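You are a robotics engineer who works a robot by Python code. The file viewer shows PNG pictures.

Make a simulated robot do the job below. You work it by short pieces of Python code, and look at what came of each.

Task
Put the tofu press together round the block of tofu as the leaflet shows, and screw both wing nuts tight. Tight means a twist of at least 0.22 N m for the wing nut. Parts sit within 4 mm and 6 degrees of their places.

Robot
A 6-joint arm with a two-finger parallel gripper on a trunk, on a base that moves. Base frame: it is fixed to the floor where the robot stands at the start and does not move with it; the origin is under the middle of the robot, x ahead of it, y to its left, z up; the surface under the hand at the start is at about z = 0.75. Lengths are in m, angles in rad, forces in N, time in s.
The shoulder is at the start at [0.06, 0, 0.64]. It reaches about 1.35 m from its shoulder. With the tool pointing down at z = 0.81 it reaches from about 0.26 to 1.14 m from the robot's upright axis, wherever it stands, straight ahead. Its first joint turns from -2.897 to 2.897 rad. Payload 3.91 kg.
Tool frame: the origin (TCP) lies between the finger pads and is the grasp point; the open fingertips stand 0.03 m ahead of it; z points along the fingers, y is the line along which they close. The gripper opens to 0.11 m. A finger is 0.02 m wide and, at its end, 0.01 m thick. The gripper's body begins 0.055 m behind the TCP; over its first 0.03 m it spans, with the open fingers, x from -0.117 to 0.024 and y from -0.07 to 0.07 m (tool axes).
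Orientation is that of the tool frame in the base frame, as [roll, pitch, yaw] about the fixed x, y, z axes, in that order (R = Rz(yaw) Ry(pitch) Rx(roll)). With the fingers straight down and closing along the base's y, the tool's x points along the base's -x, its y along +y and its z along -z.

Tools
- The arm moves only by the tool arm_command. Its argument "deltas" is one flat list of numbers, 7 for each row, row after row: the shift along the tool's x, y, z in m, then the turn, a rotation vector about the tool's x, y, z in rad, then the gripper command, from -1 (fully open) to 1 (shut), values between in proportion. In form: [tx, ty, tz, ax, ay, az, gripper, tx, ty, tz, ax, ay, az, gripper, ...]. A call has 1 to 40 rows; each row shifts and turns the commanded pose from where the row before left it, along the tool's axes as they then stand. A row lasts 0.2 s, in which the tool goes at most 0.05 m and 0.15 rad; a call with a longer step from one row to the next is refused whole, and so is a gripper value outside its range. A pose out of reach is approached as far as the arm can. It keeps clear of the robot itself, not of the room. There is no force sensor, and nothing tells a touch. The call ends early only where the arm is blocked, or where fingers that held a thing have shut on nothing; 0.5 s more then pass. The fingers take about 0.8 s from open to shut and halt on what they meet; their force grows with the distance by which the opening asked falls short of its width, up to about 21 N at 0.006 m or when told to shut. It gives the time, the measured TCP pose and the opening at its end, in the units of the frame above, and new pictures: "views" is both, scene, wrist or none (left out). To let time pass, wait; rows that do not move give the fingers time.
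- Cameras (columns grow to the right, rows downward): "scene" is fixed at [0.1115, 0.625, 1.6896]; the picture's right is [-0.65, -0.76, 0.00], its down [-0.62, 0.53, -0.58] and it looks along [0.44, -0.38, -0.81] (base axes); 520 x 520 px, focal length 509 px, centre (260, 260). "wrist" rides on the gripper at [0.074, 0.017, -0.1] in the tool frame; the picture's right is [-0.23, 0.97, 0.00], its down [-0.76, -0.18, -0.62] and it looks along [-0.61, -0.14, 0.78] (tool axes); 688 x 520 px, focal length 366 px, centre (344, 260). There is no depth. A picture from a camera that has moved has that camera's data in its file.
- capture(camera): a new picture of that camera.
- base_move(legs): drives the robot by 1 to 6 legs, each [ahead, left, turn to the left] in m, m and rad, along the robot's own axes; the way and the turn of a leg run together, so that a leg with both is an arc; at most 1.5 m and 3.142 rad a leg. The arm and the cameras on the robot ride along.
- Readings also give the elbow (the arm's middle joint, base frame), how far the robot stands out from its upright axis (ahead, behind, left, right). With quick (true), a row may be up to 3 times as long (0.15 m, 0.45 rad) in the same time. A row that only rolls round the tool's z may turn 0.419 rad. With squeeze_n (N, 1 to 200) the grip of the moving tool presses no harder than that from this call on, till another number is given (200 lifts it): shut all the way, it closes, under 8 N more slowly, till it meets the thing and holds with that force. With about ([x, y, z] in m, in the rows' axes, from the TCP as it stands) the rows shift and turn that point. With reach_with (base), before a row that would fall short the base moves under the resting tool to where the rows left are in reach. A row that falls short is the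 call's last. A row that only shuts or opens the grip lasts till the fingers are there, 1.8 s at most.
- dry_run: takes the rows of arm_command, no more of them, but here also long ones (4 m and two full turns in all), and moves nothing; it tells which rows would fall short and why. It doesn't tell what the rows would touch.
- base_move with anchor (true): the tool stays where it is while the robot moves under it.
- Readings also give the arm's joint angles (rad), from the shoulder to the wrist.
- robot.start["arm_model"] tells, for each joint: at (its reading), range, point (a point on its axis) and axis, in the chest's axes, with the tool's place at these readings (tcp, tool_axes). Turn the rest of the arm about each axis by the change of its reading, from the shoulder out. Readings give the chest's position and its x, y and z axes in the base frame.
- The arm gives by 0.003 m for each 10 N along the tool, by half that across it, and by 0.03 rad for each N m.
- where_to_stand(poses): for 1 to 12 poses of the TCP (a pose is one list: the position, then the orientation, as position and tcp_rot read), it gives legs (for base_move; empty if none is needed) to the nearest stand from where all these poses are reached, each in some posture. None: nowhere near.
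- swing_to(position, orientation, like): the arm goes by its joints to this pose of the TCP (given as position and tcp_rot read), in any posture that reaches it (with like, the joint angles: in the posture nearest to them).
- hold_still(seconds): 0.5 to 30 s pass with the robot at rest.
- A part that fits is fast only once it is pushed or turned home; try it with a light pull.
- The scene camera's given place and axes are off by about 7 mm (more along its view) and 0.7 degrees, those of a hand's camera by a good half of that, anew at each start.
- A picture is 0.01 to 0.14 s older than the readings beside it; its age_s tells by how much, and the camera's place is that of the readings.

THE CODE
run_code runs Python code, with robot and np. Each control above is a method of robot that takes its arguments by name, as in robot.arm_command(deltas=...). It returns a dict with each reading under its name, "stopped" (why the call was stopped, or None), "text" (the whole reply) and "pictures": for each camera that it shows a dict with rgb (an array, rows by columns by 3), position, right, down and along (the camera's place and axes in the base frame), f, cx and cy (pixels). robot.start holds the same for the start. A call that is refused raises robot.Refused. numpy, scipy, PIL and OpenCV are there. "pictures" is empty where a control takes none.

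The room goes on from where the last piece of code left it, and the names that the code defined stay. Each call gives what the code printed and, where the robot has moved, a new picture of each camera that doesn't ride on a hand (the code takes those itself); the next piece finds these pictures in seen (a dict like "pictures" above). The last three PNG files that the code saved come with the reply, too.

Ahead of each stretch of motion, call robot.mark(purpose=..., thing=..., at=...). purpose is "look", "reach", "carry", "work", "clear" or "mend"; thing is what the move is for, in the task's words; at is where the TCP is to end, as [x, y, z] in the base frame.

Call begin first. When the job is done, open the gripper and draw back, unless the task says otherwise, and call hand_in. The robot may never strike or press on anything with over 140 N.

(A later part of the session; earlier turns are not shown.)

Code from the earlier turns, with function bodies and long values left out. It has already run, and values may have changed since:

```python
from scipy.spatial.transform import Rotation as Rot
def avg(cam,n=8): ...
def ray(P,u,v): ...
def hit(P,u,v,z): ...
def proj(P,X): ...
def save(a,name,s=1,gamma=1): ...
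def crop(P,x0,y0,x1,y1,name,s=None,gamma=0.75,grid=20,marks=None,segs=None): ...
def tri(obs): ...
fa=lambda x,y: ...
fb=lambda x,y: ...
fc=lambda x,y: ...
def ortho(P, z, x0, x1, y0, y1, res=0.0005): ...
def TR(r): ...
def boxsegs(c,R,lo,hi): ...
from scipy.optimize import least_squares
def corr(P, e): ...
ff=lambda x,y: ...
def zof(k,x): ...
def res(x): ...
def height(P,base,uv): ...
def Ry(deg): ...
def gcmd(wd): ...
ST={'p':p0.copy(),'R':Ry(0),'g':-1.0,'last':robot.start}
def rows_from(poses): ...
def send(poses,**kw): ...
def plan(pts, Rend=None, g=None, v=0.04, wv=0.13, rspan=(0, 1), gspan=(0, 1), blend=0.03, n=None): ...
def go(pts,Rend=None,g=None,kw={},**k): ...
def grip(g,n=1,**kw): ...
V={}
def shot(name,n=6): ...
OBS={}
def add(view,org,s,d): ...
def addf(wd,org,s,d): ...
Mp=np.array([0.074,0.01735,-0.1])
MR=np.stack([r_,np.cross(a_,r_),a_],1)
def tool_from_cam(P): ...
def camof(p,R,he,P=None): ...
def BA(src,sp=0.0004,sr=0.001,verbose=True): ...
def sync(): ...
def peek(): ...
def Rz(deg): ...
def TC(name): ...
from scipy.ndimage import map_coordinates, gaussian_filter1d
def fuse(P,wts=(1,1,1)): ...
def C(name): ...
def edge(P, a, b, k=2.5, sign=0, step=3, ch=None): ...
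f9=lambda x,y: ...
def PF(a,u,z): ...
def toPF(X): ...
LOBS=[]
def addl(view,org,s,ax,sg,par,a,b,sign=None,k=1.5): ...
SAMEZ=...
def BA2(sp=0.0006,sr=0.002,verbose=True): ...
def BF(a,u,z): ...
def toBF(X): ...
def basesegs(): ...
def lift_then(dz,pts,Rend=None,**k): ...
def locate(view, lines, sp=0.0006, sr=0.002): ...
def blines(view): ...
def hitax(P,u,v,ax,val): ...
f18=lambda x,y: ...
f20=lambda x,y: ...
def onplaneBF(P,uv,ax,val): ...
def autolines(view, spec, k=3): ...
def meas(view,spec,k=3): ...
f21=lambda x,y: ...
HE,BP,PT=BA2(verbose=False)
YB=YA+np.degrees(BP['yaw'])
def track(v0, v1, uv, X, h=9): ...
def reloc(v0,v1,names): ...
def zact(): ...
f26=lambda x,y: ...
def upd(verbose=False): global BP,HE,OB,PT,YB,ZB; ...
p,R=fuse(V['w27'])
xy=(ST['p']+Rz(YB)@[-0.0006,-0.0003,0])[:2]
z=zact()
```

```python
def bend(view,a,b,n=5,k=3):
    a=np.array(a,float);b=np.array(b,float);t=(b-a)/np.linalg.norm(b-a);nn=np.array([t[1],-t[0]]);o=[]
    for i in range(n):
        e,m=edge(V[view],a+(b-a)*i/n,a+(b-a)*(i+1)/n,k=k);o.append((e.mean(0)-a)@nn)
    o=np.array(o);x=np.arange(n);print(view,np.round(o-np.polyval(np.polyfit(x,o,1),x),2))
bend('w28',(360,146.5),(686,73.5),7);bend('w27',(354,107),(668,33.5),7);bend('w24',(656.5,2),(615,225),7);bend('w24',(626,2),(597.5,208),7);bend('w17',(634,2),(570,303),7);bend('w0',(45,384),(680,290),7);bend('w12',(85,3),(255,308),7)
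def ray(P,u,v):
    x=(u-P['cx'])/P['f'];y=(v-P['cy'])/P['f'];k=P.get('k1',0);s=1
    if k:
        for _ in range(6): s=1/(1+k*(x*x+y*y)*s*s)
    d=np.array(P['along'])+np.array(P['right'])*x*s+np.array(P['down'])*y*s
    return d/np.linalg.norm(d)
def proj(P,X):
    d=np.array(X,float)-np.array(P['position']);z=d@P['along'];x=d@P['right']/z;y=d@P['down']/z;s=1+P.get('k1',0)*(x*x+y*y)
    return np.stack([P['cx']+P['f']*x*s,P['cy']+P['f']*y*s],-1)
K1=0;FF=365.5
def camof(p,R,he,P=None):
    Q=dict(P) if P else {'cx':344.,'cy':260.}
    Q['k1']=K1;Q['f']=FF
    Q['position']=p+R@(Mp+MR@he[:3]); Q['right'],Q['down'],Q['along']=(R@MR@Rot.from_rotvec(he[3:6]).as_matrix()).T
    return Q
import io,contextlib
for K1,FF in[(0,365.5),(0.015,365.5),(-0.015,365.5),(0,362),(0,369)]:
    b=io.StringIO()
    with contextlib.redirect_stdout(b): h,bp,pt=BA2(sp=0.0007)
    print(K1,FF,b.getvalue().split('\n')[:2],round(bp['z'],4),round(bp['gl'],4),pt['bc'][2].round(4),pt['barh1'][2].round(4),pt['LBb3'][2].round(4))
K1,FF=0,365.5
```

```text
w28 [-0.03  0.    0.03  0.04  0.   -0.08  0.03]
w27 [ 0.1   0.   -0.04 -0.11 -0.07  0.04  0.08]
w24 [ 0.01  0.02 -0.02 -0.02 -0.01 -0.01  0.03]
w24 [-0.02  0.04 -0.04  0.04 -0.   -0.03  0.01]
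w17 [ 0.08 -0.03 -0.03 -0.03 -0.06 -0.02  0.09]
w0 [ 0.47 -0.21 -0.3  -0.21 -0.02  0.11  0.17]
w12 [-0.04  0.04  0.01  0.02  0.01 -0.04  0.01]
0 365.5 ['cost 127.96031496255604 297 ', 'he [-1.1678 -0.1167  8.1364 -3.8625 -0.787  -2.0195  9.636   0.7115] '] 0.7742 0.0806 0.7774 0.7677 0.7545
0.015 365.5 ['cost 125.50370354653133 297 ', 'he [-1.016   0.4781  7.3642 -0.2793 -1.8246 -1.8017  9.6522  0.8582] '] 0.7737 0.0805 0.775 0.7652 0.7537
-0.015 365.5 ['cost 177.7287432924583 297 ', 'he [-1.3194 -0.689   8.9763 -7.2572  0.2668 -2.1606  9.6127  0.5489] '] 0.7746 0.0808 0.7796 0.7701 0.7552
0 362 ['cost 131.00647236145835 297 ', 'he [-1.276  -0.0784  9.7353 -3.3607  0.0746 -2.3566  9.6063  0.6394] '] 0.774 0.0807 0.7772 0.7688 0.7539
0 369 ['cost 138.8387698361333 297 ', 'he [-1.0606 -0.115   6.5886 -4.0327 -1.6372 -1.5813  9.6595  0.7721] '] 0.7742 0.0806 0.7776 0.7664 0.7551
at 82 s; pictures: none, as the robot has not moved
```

```python
def circle(P,c,r,k=2.0,sign=0,arcs=((0,360),),nrm=None,it=3,fixr=False,ret=False):
    # fit a level circle (centre c, radius r) to the picture's edges
    im=np.sqrt(np.clip(P['rgb'].astype(float),0,255));c=np.array(c,float)
    ang=np.radians(np.concatenate([np.arange(a,b,6) for a,b in arcs]));e=np.c_[np.cos(ang),np.sin(ang),0*ang];t=np.c_[-np.sin(ang),np.cos(ang),0*ang]
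    for _ in range(it):
        uv=proj(P,c+r*e);tt=proj(P,c+r*e+1e-4*t)-uv;n=np.c_[tt[:,1],-tt[:,0]];n/=np.linalg.norm(n,axis=1)[:,None]
        n*=np.sign(((uv-proj(P,c))*n).sum(1))[:,None];o=np.arange(-k-1.5,k+1.51,0.1);X=[]
        for q,m in zip(uv,n):
            pr=np.array([map_coordinates(im[...,ch],[q[1]+m[1]*o-.5,q[0]+m[0]*o-.5],order=1,mode='nearest') for ch in range(3)])
            g=gaussian_filter1d(pr,6,axis=1,order=1);s=np.linalg.norm(g,axis=0) if sign==0 else sign*g.sum(0)
            X.append(hit(P,*(q+m*o[15+s[15:-15].argmax()]),c[2]))
        X=np.array(X);f=least_squares(lambda x:np.r_[np.linalg.norm(X[:,:2]-x[:2],axis=1)-x[2],(x[2]-r)*(100 if fixr else 0)],[*c[:2],r],loss='soft_l1',f_scale=1e-4,x_scale=1e-3)
        c[:2]=f.x[:2];r=f.x[2];k=max(1,k*0.7)
    return c,r,float(np.median(np.abs(f.fun)))
for nm,r0,sg in[('barh1',0.0045,1),('barh2',0.0045,1),('nut2',0.0043,1),('nut1',0.0043,1)]:
    for v,uv in list(OBS[nm].items()):
        P=C(v);c,r,m=circle(P,hit(P,*uv,PT[nm][2]),r0,sign=sg);u2=proj(P,c);print(nm,v,u2-uv,round(r,5),round(m,5),'res',proj(P,PT[nm])-u2);OBS[nm][v]=u2
OBS.pop('bc');upd(True)
print('worst');[print(k,v,proj(C(v),PT[k])-uv) for k in PT for v,uv in OBS[k].items() if np.linalg.norm(proj(C(v),PT[k])-uv)>0.9]
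P=C('w0');fm=lambda x,y:(270+x/8,230+y/8);ft=lambda x,y:(390+x/8,100+y/8);ZT=0.753
b=hit(P,*fm(610,381),ZT);print('mat h',height(P,b,fm(614,398)))
MAT=np.array([hit(P,*fm(*q),0.757) for q in[(727,603),(614,398),(79,565),(212,754)]]);print(MAT,np.linalg.norm(MAT-np.roll(MAT,1,0),axis=1),MAT.mean(0))
d=MAT[0]+MAT[1]-MAT[2]-MAT[3];print(np.degrees(np.arctan2(d[1],d[0])))
b=hit(P,*ft(141,350),ZT);h=height(P,b,ft(168,436));print('tofu',b,h)
TOF=np.array([hit(P,*ft(*q),h[0]) for q in[(168,436),(560,952),(533,162)]]);print(TOF,np.linalg.norm(TOF[1:]-TOF[0],axis=1),(TOF[1]+TOF[2])/2);d=TOF[1]-TOF[0];print(np.degrees(np.arctan2(d[1],d[0])))
b=hit(P,*fm(742,398),ZT);h=height(P,b,fm(745,436));print('fol',b,h)
FOL=np.array([hit(P,*fm(*q),h[0]) for q in[(745,436),(1272,131),(1437,331),(915,612)]]);print(FOL,np.linalg.norm(FOL-np.roll(FOL,1,0),axis=1),FOL.mean(0));d=FOL[1]+FOL[2]-FOL[0]-FOL[3];print(np.degrees(np.arctan2(d[1],d[0])))
b=hit(P,*fm(910,436),h[0]);h=height(P,b,fm(918,524));print('handle',h);HN=np.array([hit(P,*fm(*q),h[0]) for q in[(918,524),(1221,354),(1295,434),(993,602)]]);print(HN,np.linalg.norm(HN-np.roll(HN,1,0),axis=1),HN.mean(0))
print('tray rim',[hit(P,*fm(*q),0.765) for q in[(380,872),(1595,292)]],[hit(P,*ft(*q),0.765) for q in[(548,2),(840,560)]],'floor edge',[hit(P,*fm(*q),ZT) for q in[(365,825),(870,570)]],hit(P,*ft(480,2),ZT))
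```

```text
barh1 w0 [0.2786 0.0982] 0.00419 0.00012 res [0.453  0.1999]
barh1 w1 [-0.1317  0.1364] 0.00454 8e-05 res [-0.031  -0.2017]
barh1 w14 [-0.7504  0.8771] 0.00488 5e-05 res [ 0.7312 -1.002 ]
barh1 w26 [0.0399 0.3472] 0.00409 0.00015 res [ 0.7937 -0.0709]
barh2 w0 [0.2776 0.1705] 0.00391 0.00015 res [0.3385 0.1656]
barh2 w1 [0.0294 0.2676] 0.00407 0.00011 res [-0.0586 -0.4556]
barh2 w24 [-0.8748  0.7837] 0.00488 5e-05 res [ 2.4738 -0.2699]
nut2 w0 [0.2818 0.2208] 0.00307 0.00012 res [ 0.1045 -0.125 ]
nut2 w1 [0.394  0.6268] 0.00305 0.00022 res [-0.5773 -0.4398]
nut2 w2 [0.1315 0.5596] 0.00378 7e-05 res [-0.4986 -0.5117]
nut2 w5 [0.451 0.623] 0.00341 0.00024 res [-1.1905 -0.4415]
nut2 w18 [-0.16    0.2666] 0.00406 4e-05 res [0.534  0.7263]
nut2 w24 [0.0406 0.4844] 0.004 4e-05 res [ 1.2014 -0.4268]
nut1 w0 [0.3166 0.3657] 0.00351 2e-05 res [ 0.1167 -0.2311]
nut1 w1 [0.0756 0.6944] 0.00396 7e-05 res [-0.7287 -0.2796]
cost 123.09728322924293 294 
he [-1.1341 -0.0185  8.1299 -3.201  -1.0761 -1.6328  9.6304  0.7179] 
sd [0.2404 0.2308 0.5963 1.4032 1.4986 1.2245 0.1054 0.1739]
['w0', 'w1', 'w10', 'w11', 'w14', 'w16', 'w18', 'w2', 'w20', 'w21', 'w24', 'w26', 'w27', 'w28', 'w3', 'w5', 'w9']
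[[ 0.0637 -0.3086 -0.3559 -0.1928 -0.0268  0.3488]
 [-0.1435 -0.0486 -0.1696  0.1724  2.823  -0.0648]
 [-0.7863  0.4059  0.0255 -0.7585  0.4102  1.0818]
 [-0.2134  0.088   0.8851 -1.0803  1.566   0.7358]
 [-0.2598  0.0743  0.9036 -1.1616  2.1152  0.2805]
 [ 0.4873  0.6277  0.2137  0.9667 -0.399   0.068 ]
 [ 0.558  -0.3223 -0.4042 -0.0501 -0.592   0.8184]
 [ 0.1323  0.304   0.3809  0.123   0.6491 -0.4569]
 [ 0.6194  0.4875 -0.3024 -0.7589 -1.1621 -2.6085]
 [-0.3551 -0.7599  0.5841 -0.104  -0.5375  2.1048]
 [-0.4787  0.1158 -0.036  -0.135   0.1012  0.8483]
 [ 0.0509 -0.1109 -1.3973  2.845   1.8259  1.1949]
 [ 0.1632 -0.1088 -0.847   0.1179 -0.1304 -1.2724]
 [ 0.5643 -0.2174  0.624  -0.1422 -0.0291  0.1202]
 [ 0.2732  0.0131 -0.0006 -0.9185 -2.3097 -2.2154]
 [-0.6564 -0.3739 -0.1603  1.0654 -1.0381 -0.5764]
 [-0.0753  0.1112 -0.1366  0.4263  0.1308  0.6669]]
['a', 'u', 'yaw', 'z', 'gi', 'go', 'bw', 'gl'] [-0.0017 -0.0067  0.0044  0.774   0.0276  0.0416  0.0695  0.0807] [0.0003 0.0003 0.0017 0.0009 0.0002 0.0002 0.0003 0.0003]
worst
LB1 w0 [-0.9844  1.4499]
EA4 w1 [-1.0831  0.3309]
barc2 w1 [0.7525 0.7962]
rib1 w0 [-0.0007  1.5517]
LA1 w1 [-0.4505  1.1555]
LBb3 w1 [-0.6461 -1.2634]
fin1 w20 [-0.9614 -0.4372]
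nin2 w20 [0.3475 0.862 ]
mat h (np.float64(0.7575999999999995), np.float64(0.490437463873786))
[[ 0.9052  0.0015  0.757 ]
 [ 0.8501 -0.0077  0.757 ]
 [ 0.8682 -0.114   0.757 ]
 [ 0.9239 -0.1059  0.757 ]] [0.109  0.0559 0.1078 0.0563] [ 0.8868 -0.0566  0.757 ]
99.74858379302813
tofu [0.6748 0.1004 0.753 ] (np.float64(0.7819999999999968), np.float64(0.43168945629148026))
[[0.6749 0.1    0.782 ]
 [0.7658 0.1465 0.782 ]
 [0.6503 0.1471 0.782 ]] [0.1021 0.0531] [0.7081 0.1468 0.782 ]
27.06350171336729
fol [0.8588 0.0138 0.753 ] (np.float64(0.762999999999999), np.float64(0.10425616590114728))
[[0.8588 0.0139 0.763 ]
 [0.8125 0.1101 0.763 ]
 [0.8617 0.1339 0.763 ]
 [0.9094 0.036  0.763 ]] [0.0552 0.1068 0.0547 0.1089] [0.8606 0.0735 0.763 ]
115.84442120536251
handle (np.float64(0.7849999999999966), np.float64(0.3514227890686528))
[[0.8654 0.0418 0.785 ]
 [0.8386 0.0957 0.785 ]
 [0.859  0.106  0.785 ]
 [0.8871 0.0515 0.785 ]] [0.0237 0.0603 0.0228 0.0613] [0.8625 0.0738 0.785 ]
tray rim [array([ 0.9567, -0.0803,  0.765 ]), array([0.8571, 0.1599, 0.765 ])] [array([0.6376, 0.1534, 0.765 ]), array([0.7214, 0.1901, 0.765 ])] floor edge [array([ 0.9558, -0.0839,  0.753 ]), array([0.9067, 0.0288, 0.753 ])] [0.6396 0.1478 0.753 ]
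at 82 s; pictures: none, as the robot has not moved
```

```python
robot.mark(purpose='clear',thing='second end wall',at=[*xy.tolist(),0.92])
send([(np.r_[xy,0.8405],ST['R'],1.0),(np.r_[xy,0.8405],ST['R'],gcmd(0.022))])
cM=MAT.mean(0)[:2]
robot.mark(purpose='reach',thing='drain mat',at=[cM[0],cM[1],0.784])
go([np.r_[xy,0.96],np.r_[cM,0.92],np.r_[cM,0.825]],Ry(-80.25),gcmd(0.068),blend=[0.04,0.07],rspan=(0.12,0.9),gspan=(0.3,0.32)); peek(); shot('w29')
crop(C('w29'),170,0,560,345,'b.png',s=4,marks=MAT)
S3=avg('scene',8);crop(S3,145,290,315,490,'c.png',s=6)
```

```text
t 83.1 pos [0.4367 0.3776 0.8397] err mm [-0.9  0.1 -0.8] rot err mrad [-1.7 -2.8 -0.8] w 0.0221 q7 0.405 stopped None
t 89.6 pos [ 0.8864 -0.0587  0.8254] err mm [-0.4 -2.1  0.4] rot err mrad [ 5.4 -1.7 -4. ] w 0.068 q7 1.33 stopped None
 peek: cam [ 0.8894 -0.0576  0.8249] cam-cmd mm [ 2.6 -1.  -0.1] mrad [ 6.2 -1.9 -0. ]
b.png origin 170 0 scale 4
c.png origin 145 290 scale 6
at 90 s; pictures: scene, b.png, c.png
```

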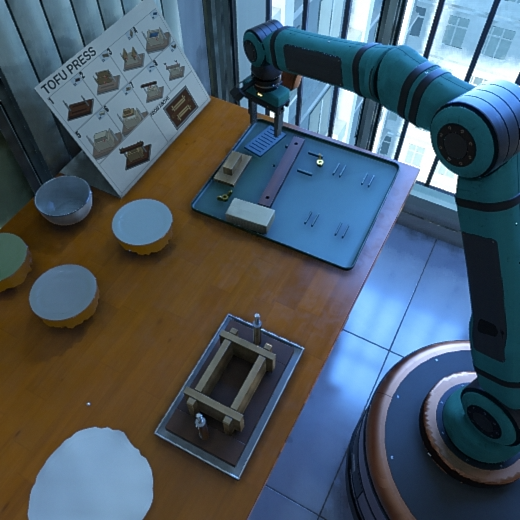

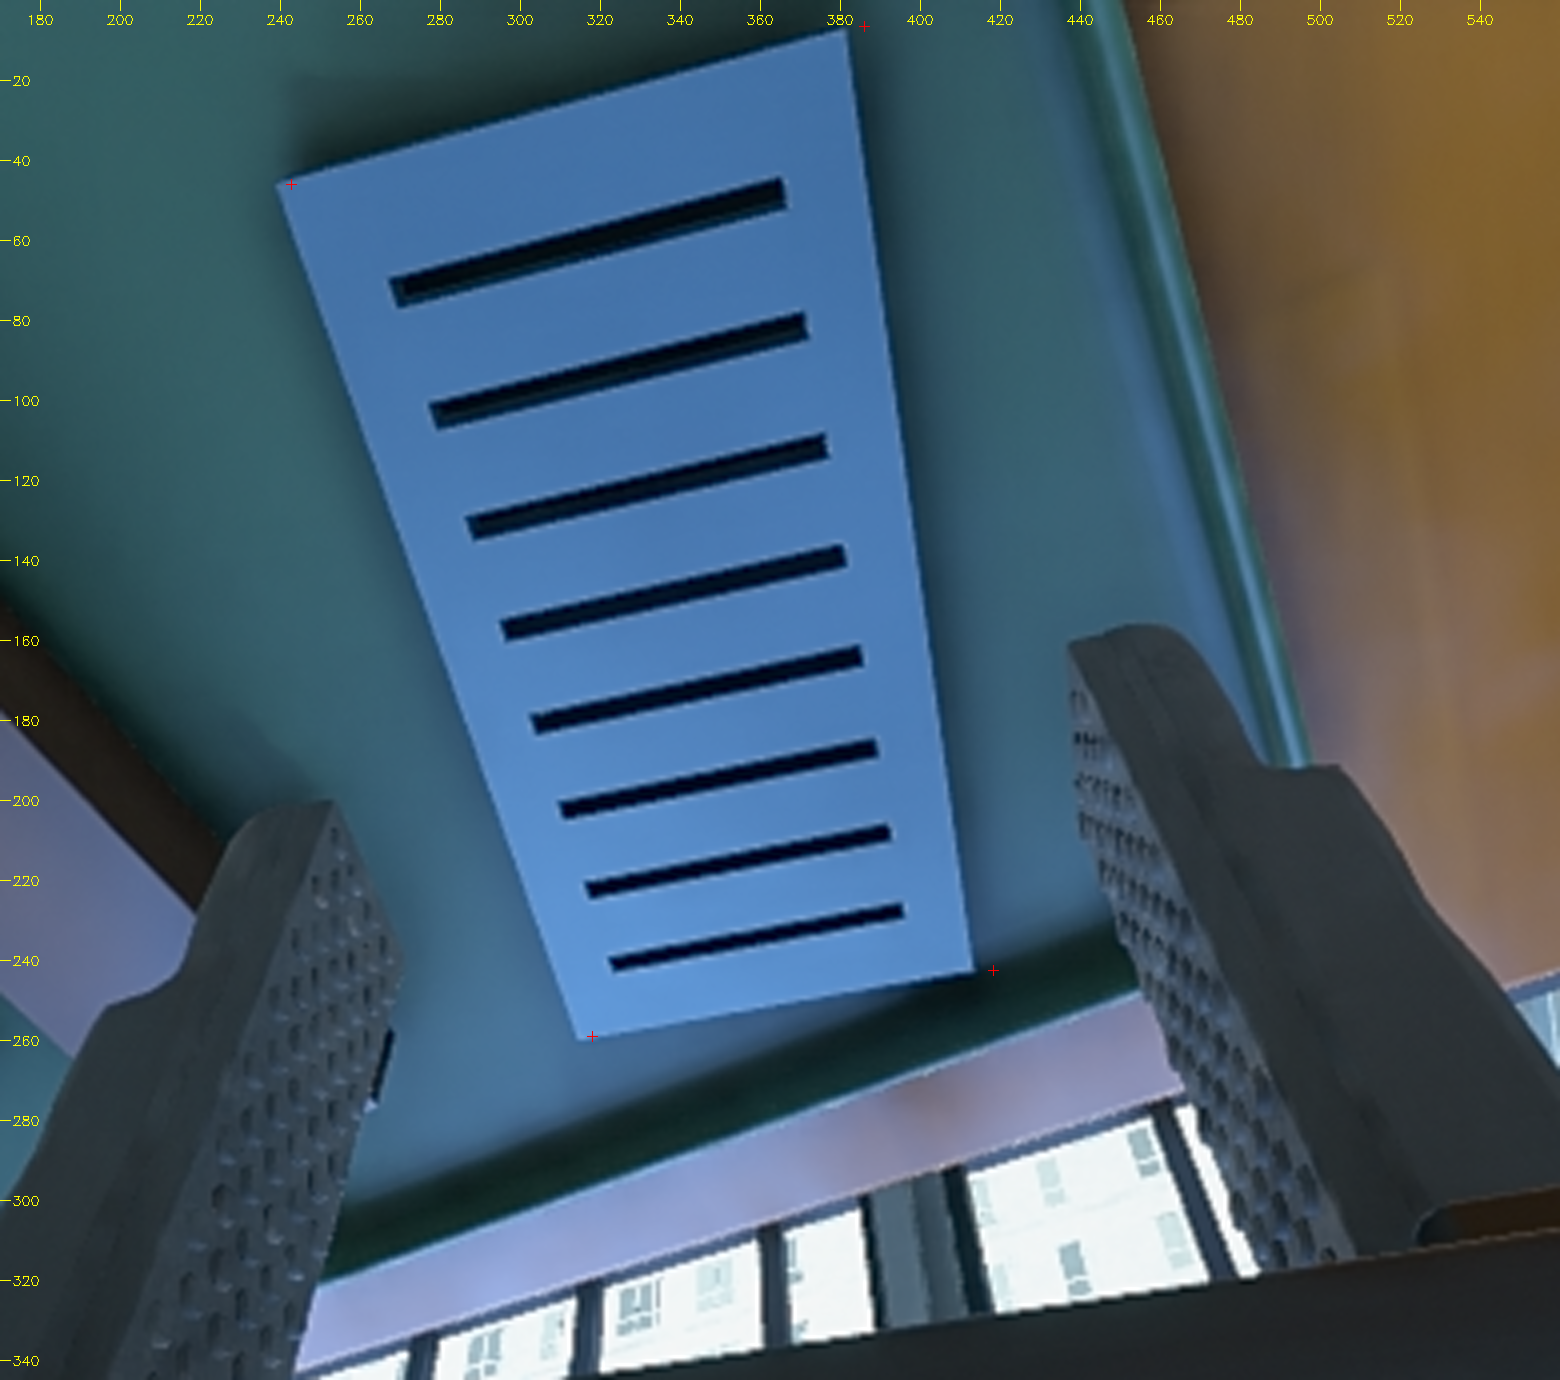

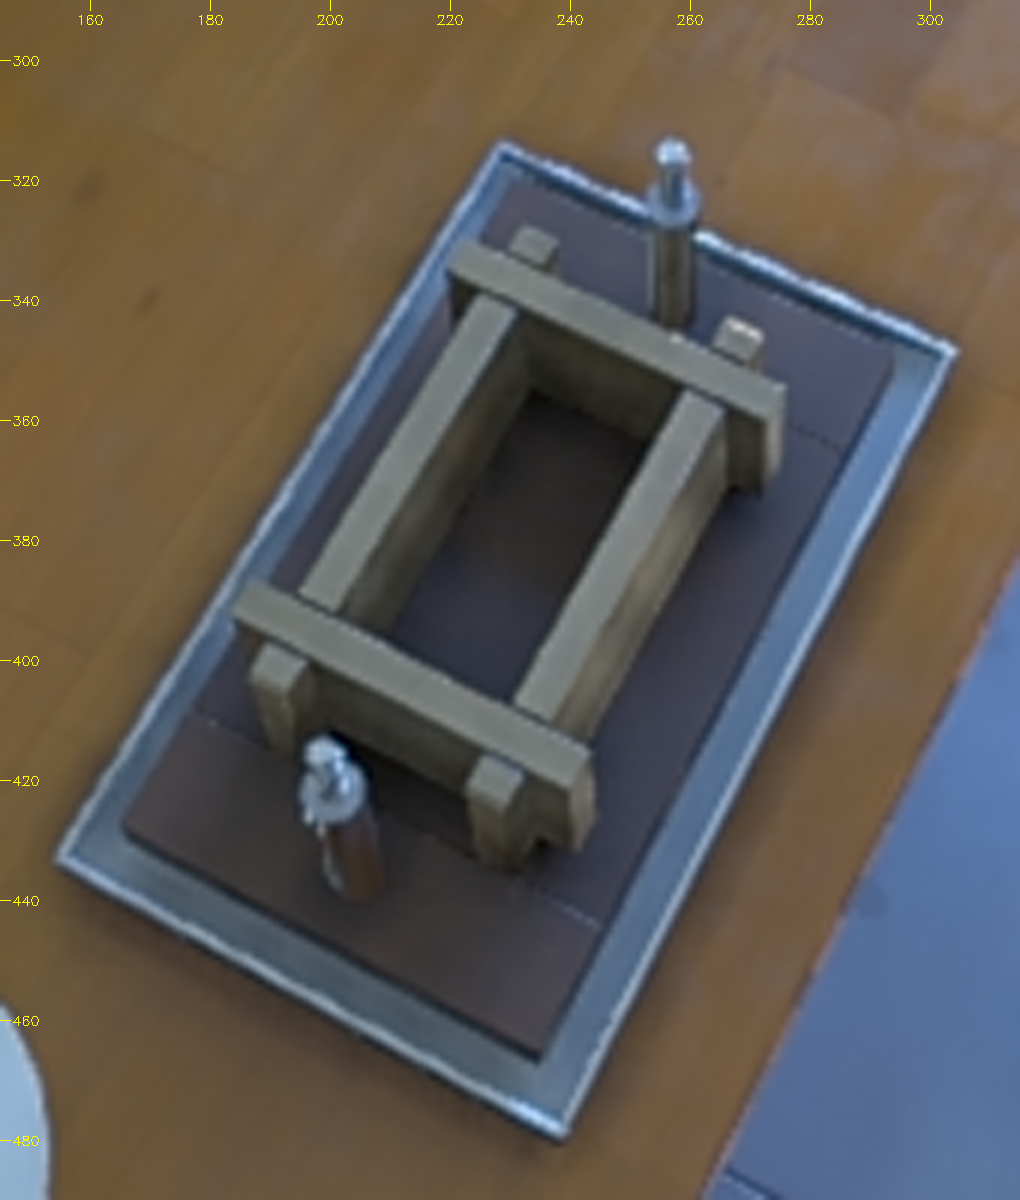

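```python
def quad(view,corners,k=2,trim=0.08,signs=(0,0,0,0),spans=None):
    c=np.array(corners,float);Ls=[]
    for i in range(4):
        a,b=c[i],c[(i+1)%4];t0,t1=spans[i] if spans else (trim,1-trim);e,m=edge(V[view],a+(b-a)*t0,a+(b-a)*t1,k=k,sign=signs[i]);Ls.append(np.cross([*e[0],1],[*e[1],1]))
    o=np.array([np.cross(Ls[i-1],Ls[i]) for i in range(4)]);return o[:,:2]/o[:,2:]
q29=quad('w29',[(170+x/4,y/4) for x,y in[(846,29),(276,185),(578,1041),(974,971)]]);q0=quad('w0',[fm(*q) for q in[(727,603),(614,398),(79,565),(212,754)]],k=1)
for i in range(4): OBS['mat%d'%(i+1)]={'w0':q0[i],'w29':q29[i]}
SAMEZ.append(['mat1','mat2','mat3','mat4']);addf(0.068,(170,0),4,{(1,-1):(331,799),(1,1):(1067,644),(-1,-1):(404,958)})
upd();MAT=np.array([PT['mat%d'%i] for i in(1,2,3,4)]);print(MAT,np.linalg.norm(MAT-np.roll(MAT,1,0),axis=1),MAT.mean(0),HE)
d=MAT[0]+MAT[1]-MAT[2]-MAT[3];print(np.degrees(np.arctan2(d[1],d[0])))
p,R=V['w29']['pose'];print(p,Rot.from_matrix(R@ST['R'].T).as_rotvec(),(MAT-p)@R)
```

```text
[[ 0.9035  0.0017  0.7587]
 [ 0.849  -0.0073  0.7586]
 [ 0.8664 -0.1133  0.7587]
 [ 0.9211 -0.1047  0.7587]] [0.1078 0.0552 0.1074 0.0554] [ 0.885  -0.0559  0.7586] [-0.0011  0.      0.0081 -0.003  -0.0012 -0.0018]
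99.33583333031156
[ 0.8877 -0.0576  0.8253] [ 0.0039 -0.0013 -0.0012] [[ 0.0555  0.0255  0.0669]
 [ 0.0558 -0.0298  0.0669]
 [-0.0516 -0.0305  0.0664]
 [-0.0523  0.0249  0.0665]]
at 90 s; pictures: none, as the robot has not moved
```

```python
xy=MAT.mean(0)[:2]-[0.0006,-0.0004]
go([np.r_[xy,0.805],np.r_[xy,0.7847]],Ry(-80.66),v=0.012,blend=0.01); peek()
grip(1.0,2,squeeze_n=12); shot('w30',4)
robot.mark(purpose='carry',thing='drain mat',at=BF(0,0,0.862).tolist())
go([np.r_[xy,0.80]],v=0.006); shot('w31',4)
crop(C('w30'),170,0,560,345,'a.png',s=3);crop(C('w31'),170,0,560,345,'b.png',s=3)
```

```text
t 91.2 pos [ 0.8847 -0.0558  0.7856] err mm [ 0.3 -0.3  0.9] rot err mrad [ 7.8  1.9 -2.8] w 0.068 q7 1.339 stopped None
 peek: cam [ 0.886  -0.0565  0.7857] cam-cmd mm [ 1.6 -1.   1. ] mrad [ 4.6  2.1 -1.3]
t 92.5 pos [ 0.8846 -0.0551  0.7847] err mm [0.2 0.4 0. ] rot err mrad [ 1.2 -1.4 -3.8] w 0.0544 q7 1.342 stopped None
t 93.8 pos [ 0.8847 -0.0564  0.8002] err mm [ 0.3 -0.9  0.2] rot err mrad [ 2.  -0.1 -2.8] w 0.0544 q7 1.34 stopped None
a.png origin 170 0 scale 3
b.png origin 170 0 scale 3
at 94 s; pictures: scene, a.png, b.png
```

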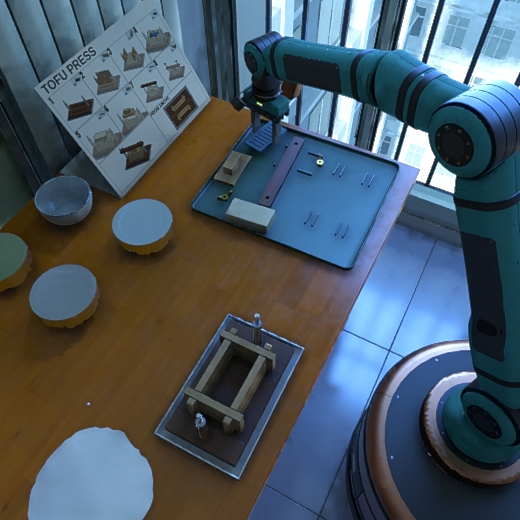

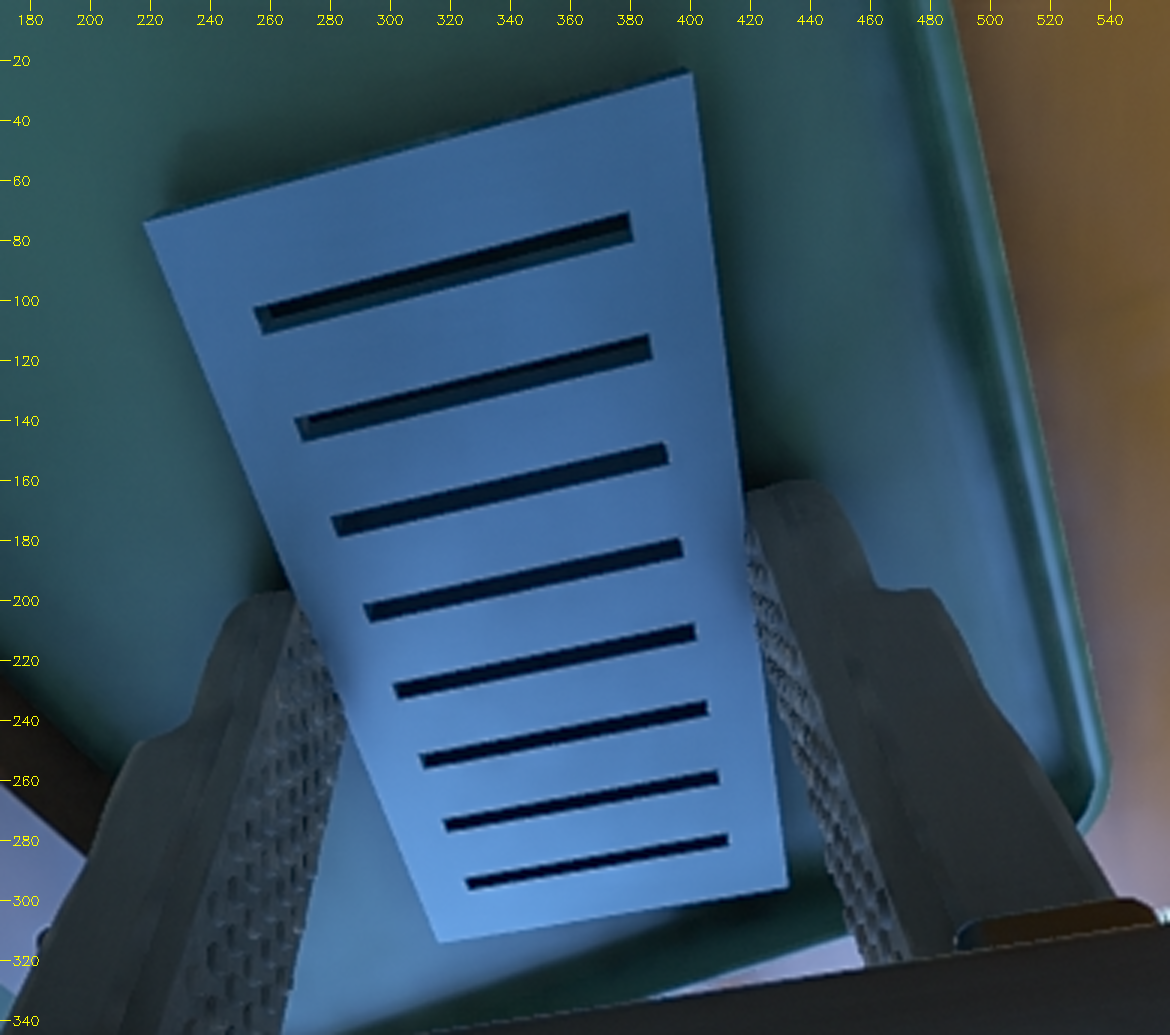

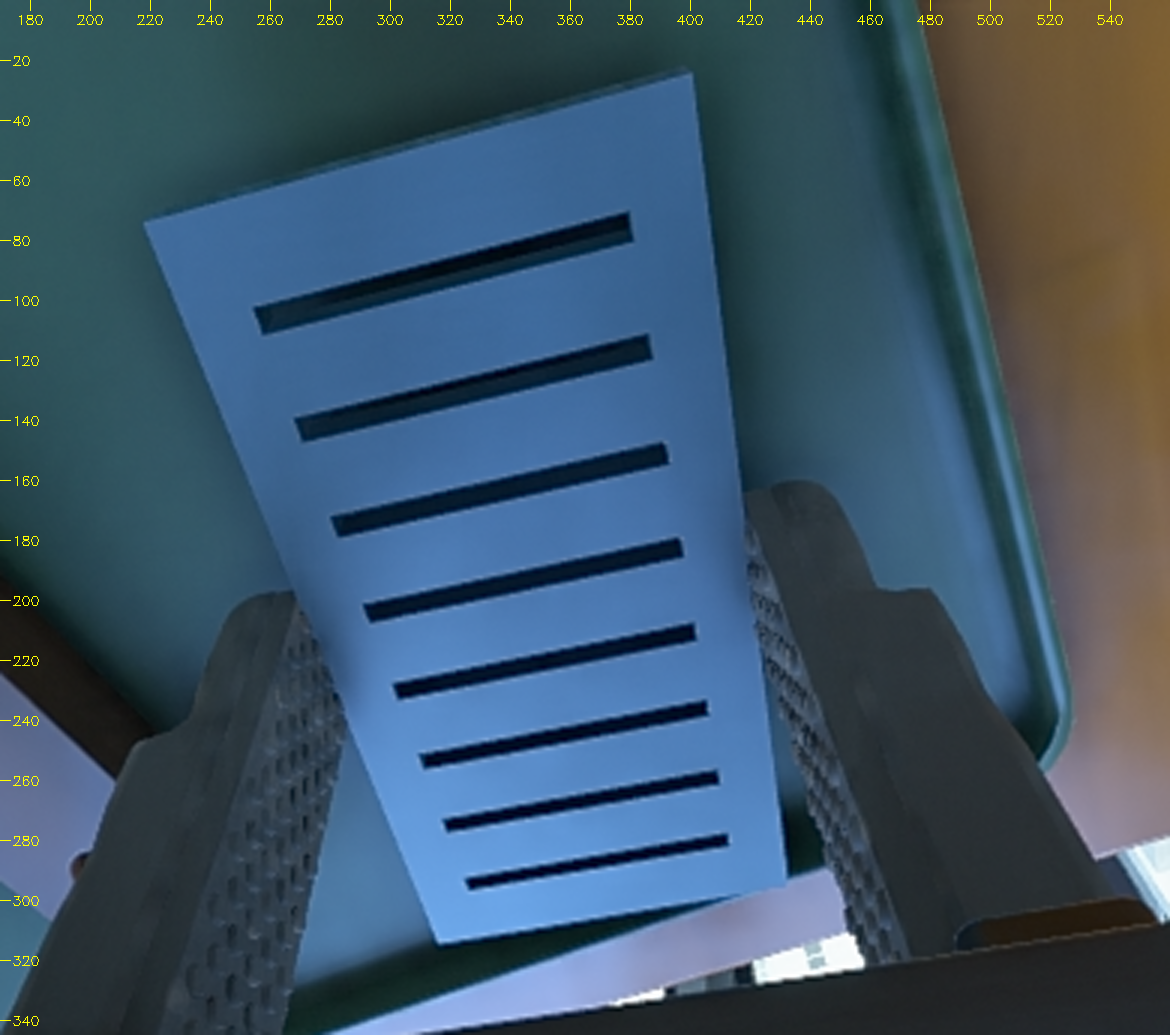

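```python
q31=quad('w30',[(170+x/3,y/3) for x,y in[(692,73),(144,224),(439,944),(788,886)]],k=1.2)
def pnp(view,uv,model,x0):
    T=TC(view);f=least_squares(lambda x:(proj(T,x[:3]+Rot.from_rotvec(x[3:]).apply(model))-uv).ravel(),np.r_[x0,0,0,0],x_scale=1e-3);print('pnp',f.x*1e3,np.abs(f.fun).max());return f.x
MM=np.array([[1,1,0],[1,-1,0],[-1,-1,0],[-1,1,0]])*[0.0535,0.0275,0]
xm=pnp('w30',q31,MM,[0,0,0.026])
go([np.r_[xy,0.94],BF(0.0003,0,0.94),BF(0.0003,0,0.872)],Ry(22.2-90),blend=[0.1,0.03],v=0.035,rspan=(0.1,0.85)); peek(); shot('w32')
crop(C('w32'),120,0,510,345,'b.png',s=4)
```

```text
pnp [ 0.3289  0.011  25.9737 -4.6441 -2.1425 -1.7835] 0.10034473355165119
t 101.5 pos [0.416  0.4368 0.8732] err mm [0.8 1.5 1.2] rot err mrad [ 2.9  6.1 -1.2] w 0.0544 q7 2.073 stopped None
 peek: cam [0.4161 0.4348 0.8721] cam-cmd mm [ 0.9 -0.5  0.1] mrad [-1.5  7.3 -4. ]
b.png origin 120 0 scale 4
at 102 s; pictures: scene, b.png
```

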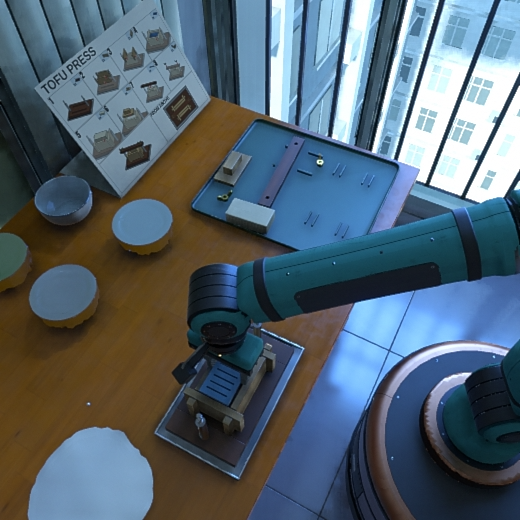

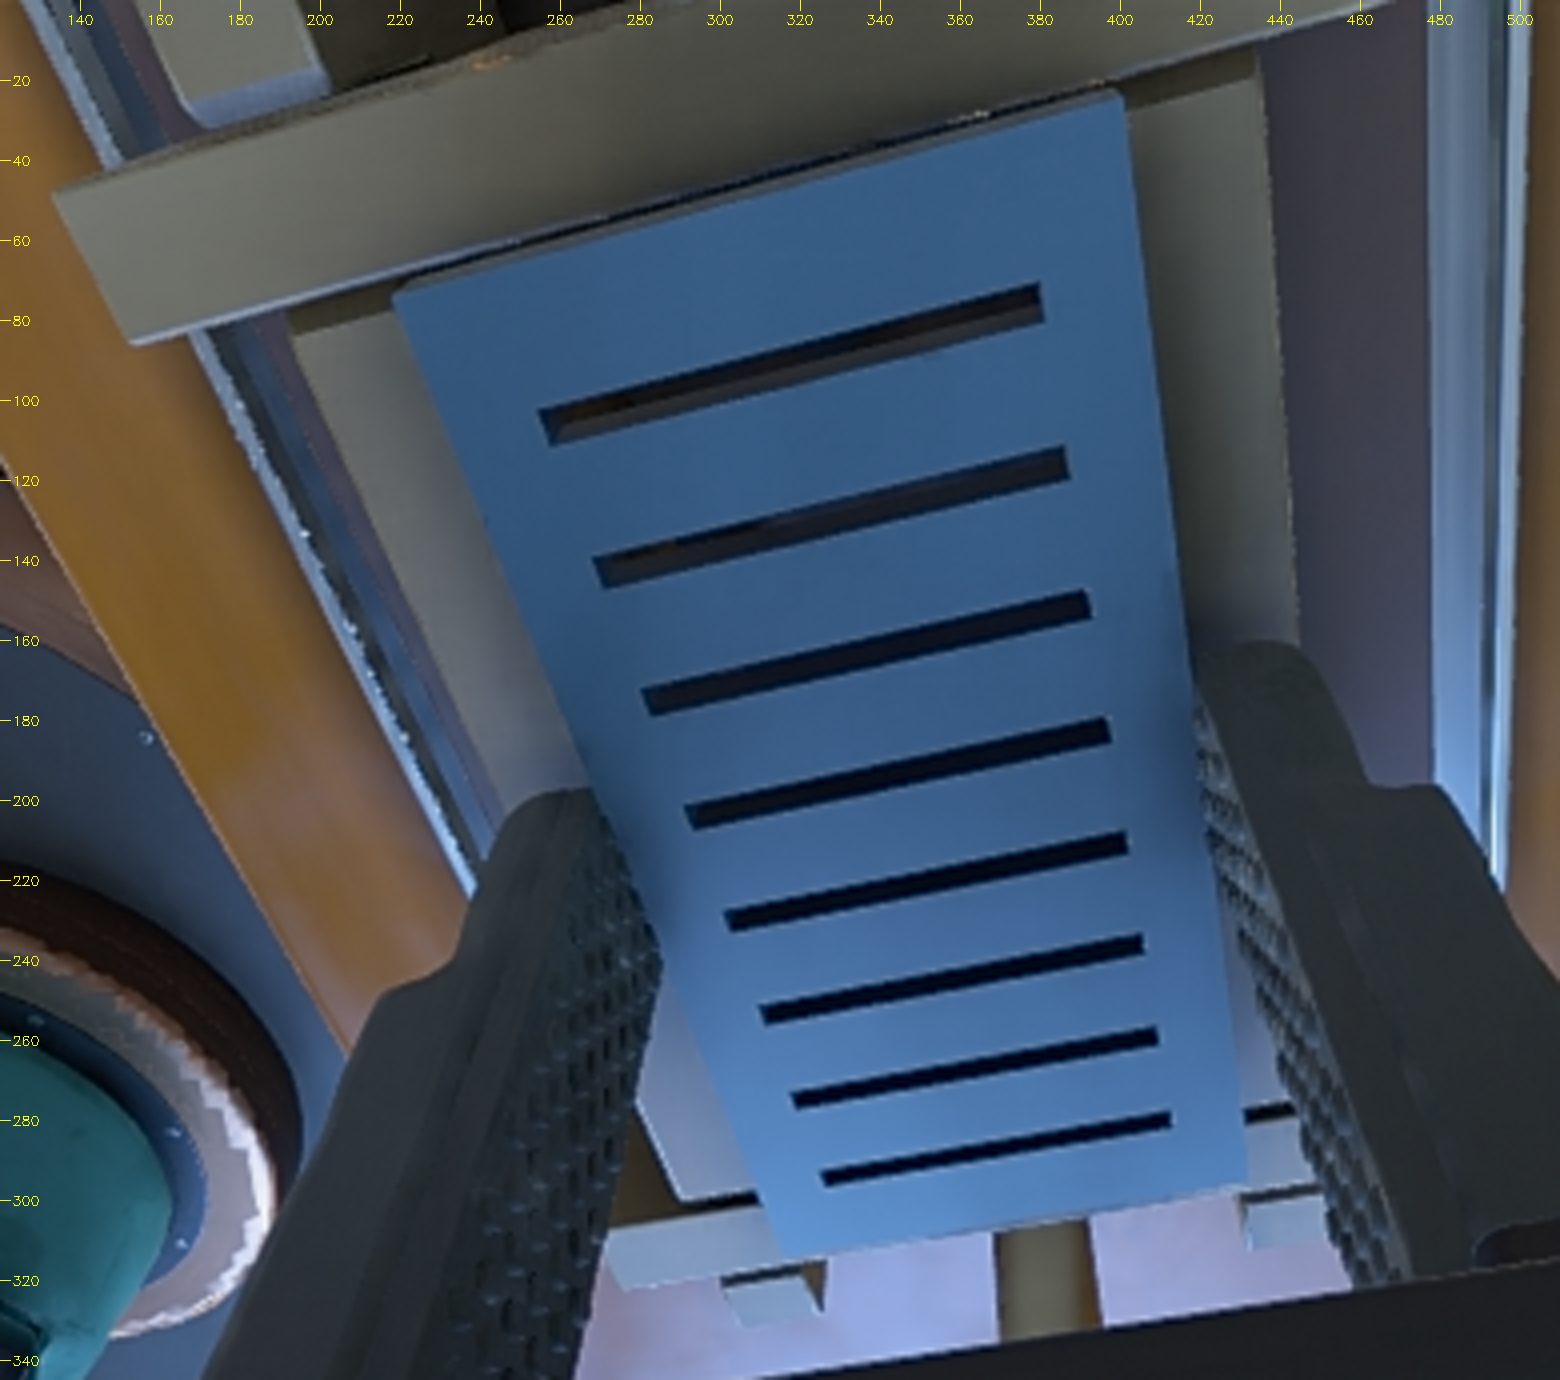

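```python
f32=lambda x,y:(120+x/4,y/4)
def ln(view,f,a,b,z,k=1.5,sign=0):
    e=np.array([f(*a),f(*b)])
    if k: e,m=edge(V[view],*e,k=k,sign=sign)
    return np.array([toBF(hit(C(view),*q,z))[:2] for q in e]).ravel()
ZW=0.831;ZE=0.8328
print('near outer',ln('w32',f32,(298,350),(500,805),ZW),ln('w32',f32,(640,1105),(678,1195),ZW))
print('far outer',ln('w32',f32,(1262,90),(1299,640),ZW))
print('end+ inner',ln('w32',f32,(135,346),(185,333),ZE),ln('w32',f32,(1150,70),(1385,5),ZE))
print('end+ outer',ln('w32',f32,(55,192),(105,178),ZE))
print('end- inner',ln('w32',f32,(612,1229),(755,1205),ZE,k=1),ln('w32',f32,(1248,1122),(1293,1114),ZE,k=1))
print('end- outer',ln('w32',f32,(625,1289),(715,1275),ZE),ln('w32',f32,(1000,1232),(1085,1219),ZE,k=1))
p,R=fuse(V['w32']);print('mat',np.array([toBF(p+R@(xm[:3]+Rot.from_rotvec(xm[3:]).apply(m))) for m in MM]))
```

```text
near outer [-0.0421  0.05   -0.0422  0.0045] [-0.0427 -0.0386 -0.0428 -0.0543]
far outer [0.0406 0.0499 0.0406 0.0038]
end+ inner [-0.0543  0.0537 -0.0496  0.0536] [0.032  0.0535 0.0495 0.0535]
end+ outer [-0.0543  0.0654 -0.0499  0.0652]
end- inner [-0.0521 -0.0565 -0.0327 -0.0565] [ 0.0301 -0.0568  0.0355 -0.0567]
end- outer [-0.0546 -0.0684 -0.0418 -0.0684] [-0.003  -0.0685  0.0082 -0.0686]
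mat [[ 0.0284  0.0539  0.8465]
 [-0.0266  0.054   0.8465]
 [-0.0267 -0.053   0.8465]
 [ 0.0283 -0.0531  0.8465]]
at 102 s; pictures: none, as the robot has not moved
```

```python
xy=(ST['p']+Rz(YB)@[-0.0014,-0.002,0])[:2]
go([np.r_[xy,0.8655]],v=0.003); peek(); shot('w33')
def boxmeas(view,spec,k=4):
    L=autolines(view,spec,k);P=C(view);o=[]
    for i in range(0,len(L),2):
        o.append([toBF(hit(P,*l[3],l[2]))[l[0]] for l in L[i:i+2]]);print('  ',spec[i//2][:5],np.array(o[-1]))
    return np.array(o)
SP=[(0,-0.0415,ZW,0.015,0.048,0),(0,0.0413,ZW,0.015,0.048,0),(1,0.0658,ZE,-0.053,-0.044,0),(1,0.054,ZE,-0.053,-0.044,0),(1,-0.056,ZE,-0.05,-0.036,0),(1,-0.068,ZE,-0.053,-0.043,0)]
o=boxmeas('w33',SP)
p,R=fuse(V['w33']);print('mat',np.array([toBF(p+R@(xm[:3]+Rot.from_rotvec(xm[3:]).apply(m))) for m in MM]).mean(0))
crop(C('w33'),100,0,510,345,'b.png',s=3)
```

```text
t 102.7 pos [0.4152 0.4341 0.8663] err mm [0.5 1.2 0.8] rot err mrad [ 2.9  6.1 -1.2] w 0.0544 q7 2.072 stopped None
 peek: cam [0.416  0.4339 0.8673] cam-cmd mm [1.4 1.  1.8] mrad [-0.8  4.9 -4.8]
   (0, -0.0415, 0.831, 0.015, 0.048) [-0.0417 -0.0417]
   (0, 0.0413, 0.831, 0.015, 0.048) [0.0409 0.041 ]
   (1, 0.0658, 0.8328, -0.053, -0.044) [0.0662 0.0667]
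   (1, 0.054, 0.8328, -0.053, -0.044) [0.0545 0.0544]
   (1, -0.056, 0.8328, -0.05, -0.036) [-0.0557 -0.0555]
   (1, -0.068, 0.8328, -0.053, -0.043) [-0.0677 -0.0667]
mat [-0.0003 -0.0012  0.8404]
b.png origin 100 0 scale 3
at 103 s; pictures: scene, b.png
```

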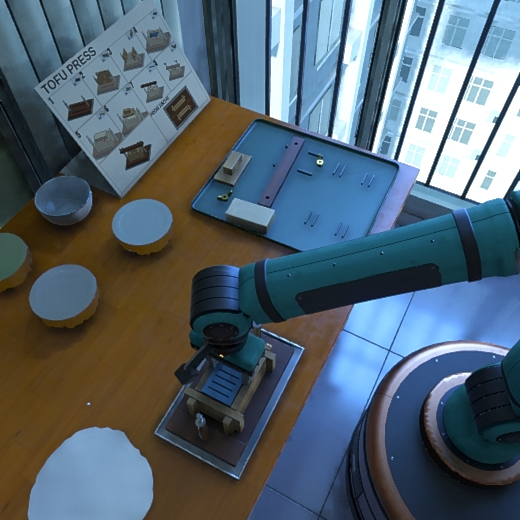

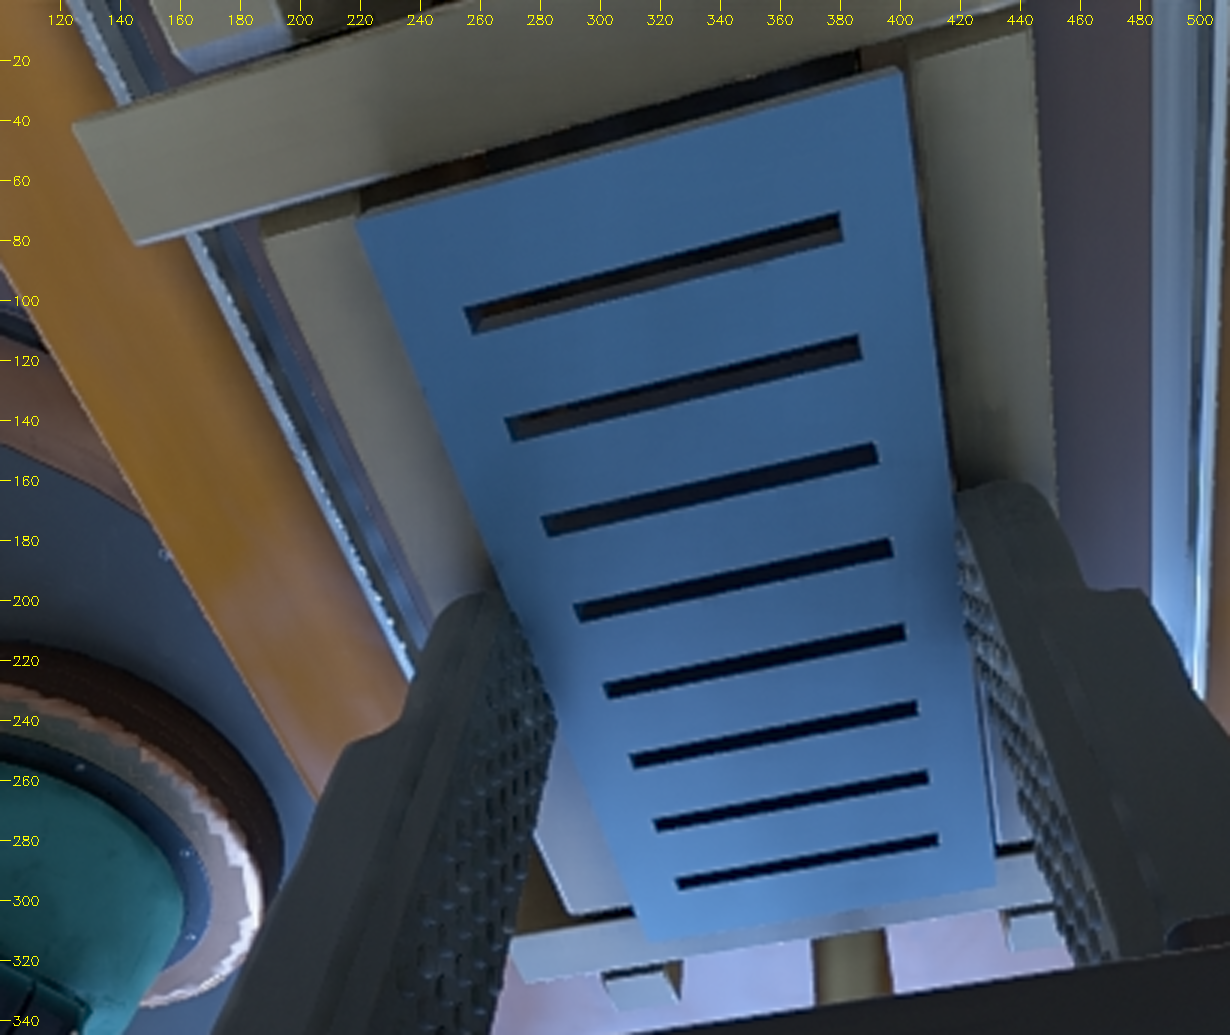

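```python
xy=(ST['p']+Rz(YB)@[0,0.0005,0])[:2]; BOXC=xy.copy()
go([np.r_[xy,0.8612]],n=3); peek(); shot('w34',4)
o=boxmeas('w34',SP);p,R=fuse(V['w34']);m=toBF(p+R@xm[:3]);off=np.array([o[:2].mean(),o[3:5].mean()])-m[:2];print(off)
crop(C('w34'),100,0,510,345,'a.png',s=3)
if np.abs(off).max()<0.0009:
    robot.mark(purpose='clear',thing='drain mat',at=[*xy.tolist(),0.93])
    grip(gcmd(0.068),1); shot('w35',4); crop(C('w35'),100,0,510,345,'b.png',s=3,gamma=0.6)
```

```text
t 103.4 pos [0.416  0.4337 0.8634] err mm [1.5 0.3 2.2] rot err mrad [ 1.8  3.5 -4.3] w 0.0544 q7 2.072 stopped None
 peek: cam [0.4182 0.4332 0.864 ] cam-cmd mm [ 3.7 -0.2  2.8] mrad [ 1.3  2.7 -1.9]
   (0, -0.0415, 0.831, 0.015, 0.048) [-0.0407 -0.0407]
   (0, 0.0413, 0.831, 0.015, 0.048) [0.0415 0.0416]
   (1, 0.0658, 0.8328, -0.053, -0.044) [0.0659 0.0655]
   (1, 0.054, 0.8328, -0.053, -0.044) [0.0541 0.0542]
   (1, -0.056, 0.8328, -0.05, -0.036) [-0.0551 -0.0549]
   (1, -0.068, 0.8328, -0.053, -0.043) [-0.0668 -0.067 ]
[-0.0001  0.0013]
a.png origin 100 0 scale 3
at 103 s; pictures: scene, a.png
```

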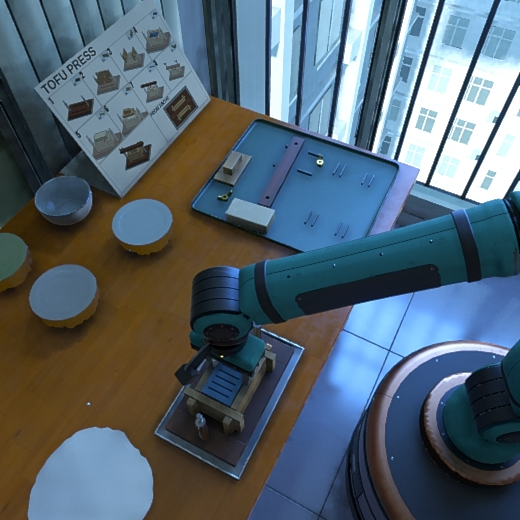

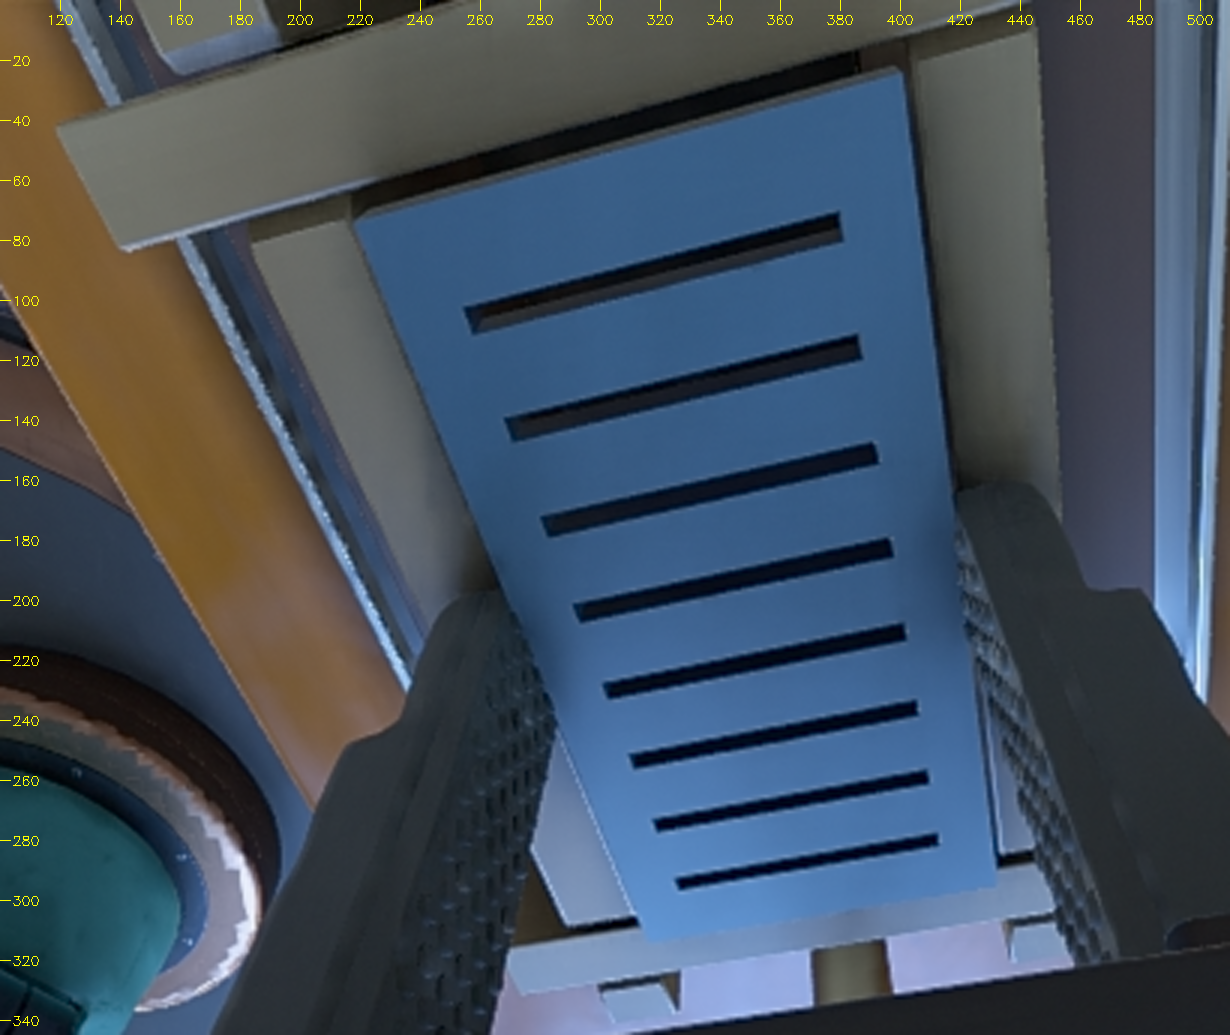

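```python
xy=(ST['p']+Rz(YB)@[0,0.0005,0])[:2]; BOXC=xy.copy()
go([np.r_[xy,0.8638]],n=2); peek(); shot('w35',4)
o=boxmeas('w35',SP);p,R=fuse(V['w35']);m=toBF(p+R@xm[:3]);off=np.array([o[:2].mean(),o[3].mean()-0.055])-m[:2];print(off)
crop(C('w35'),100,0,510,345,'a.png',s=3)
if np.abs(off).max()<0.0007:
    robot.mark(purpose='clear',thing='drain mat',at=[*xy.tolist(),0.93])
    grip(gcmd(0.068),1); shot('w36',4); crop(C('w36'),100,0,510,345,'b.png',s=3,gamma=0.6)
```

```text
t 103.9 pos [0.4158 0.4338 0.8633] err mm [ 1.5 -0.1 -0.5] rot err mrad [ 0.3  1.9 -6.3] w 0.0544 q7 2.075 stopped None
 peek: cam [0.4181 0.4333 0.864 ] cam-cmd mm [ 3.8 -0.6  0.2] mrad [-0.2  0.6 -2.3]
   (0, -0.0415, 0.831, 0.015, 0.048) [-0.0411 -0.041 ]
   (0, 0.0413, 0.831, 0.015, 0.048) [0.0416 0.0417]
   (1, 0.0658, 0.8328, -0.053, -0.044) [0.066  0.0665]
   (1, 0.054, 0.8328, -0.053, -0.044) [0.0543 0.0543]
   (1, -0.056, 0.8328, -0.05, -0.036) [-0.0559 -0.0557]
   (1, -0.068, 0.8328, -0.053, -0.043) [-0.0677 -0.0679]
[-0.0001  0.0008]
a.png origin 100 0 scale 3
at 104 s; pictures: scene, a.png
```

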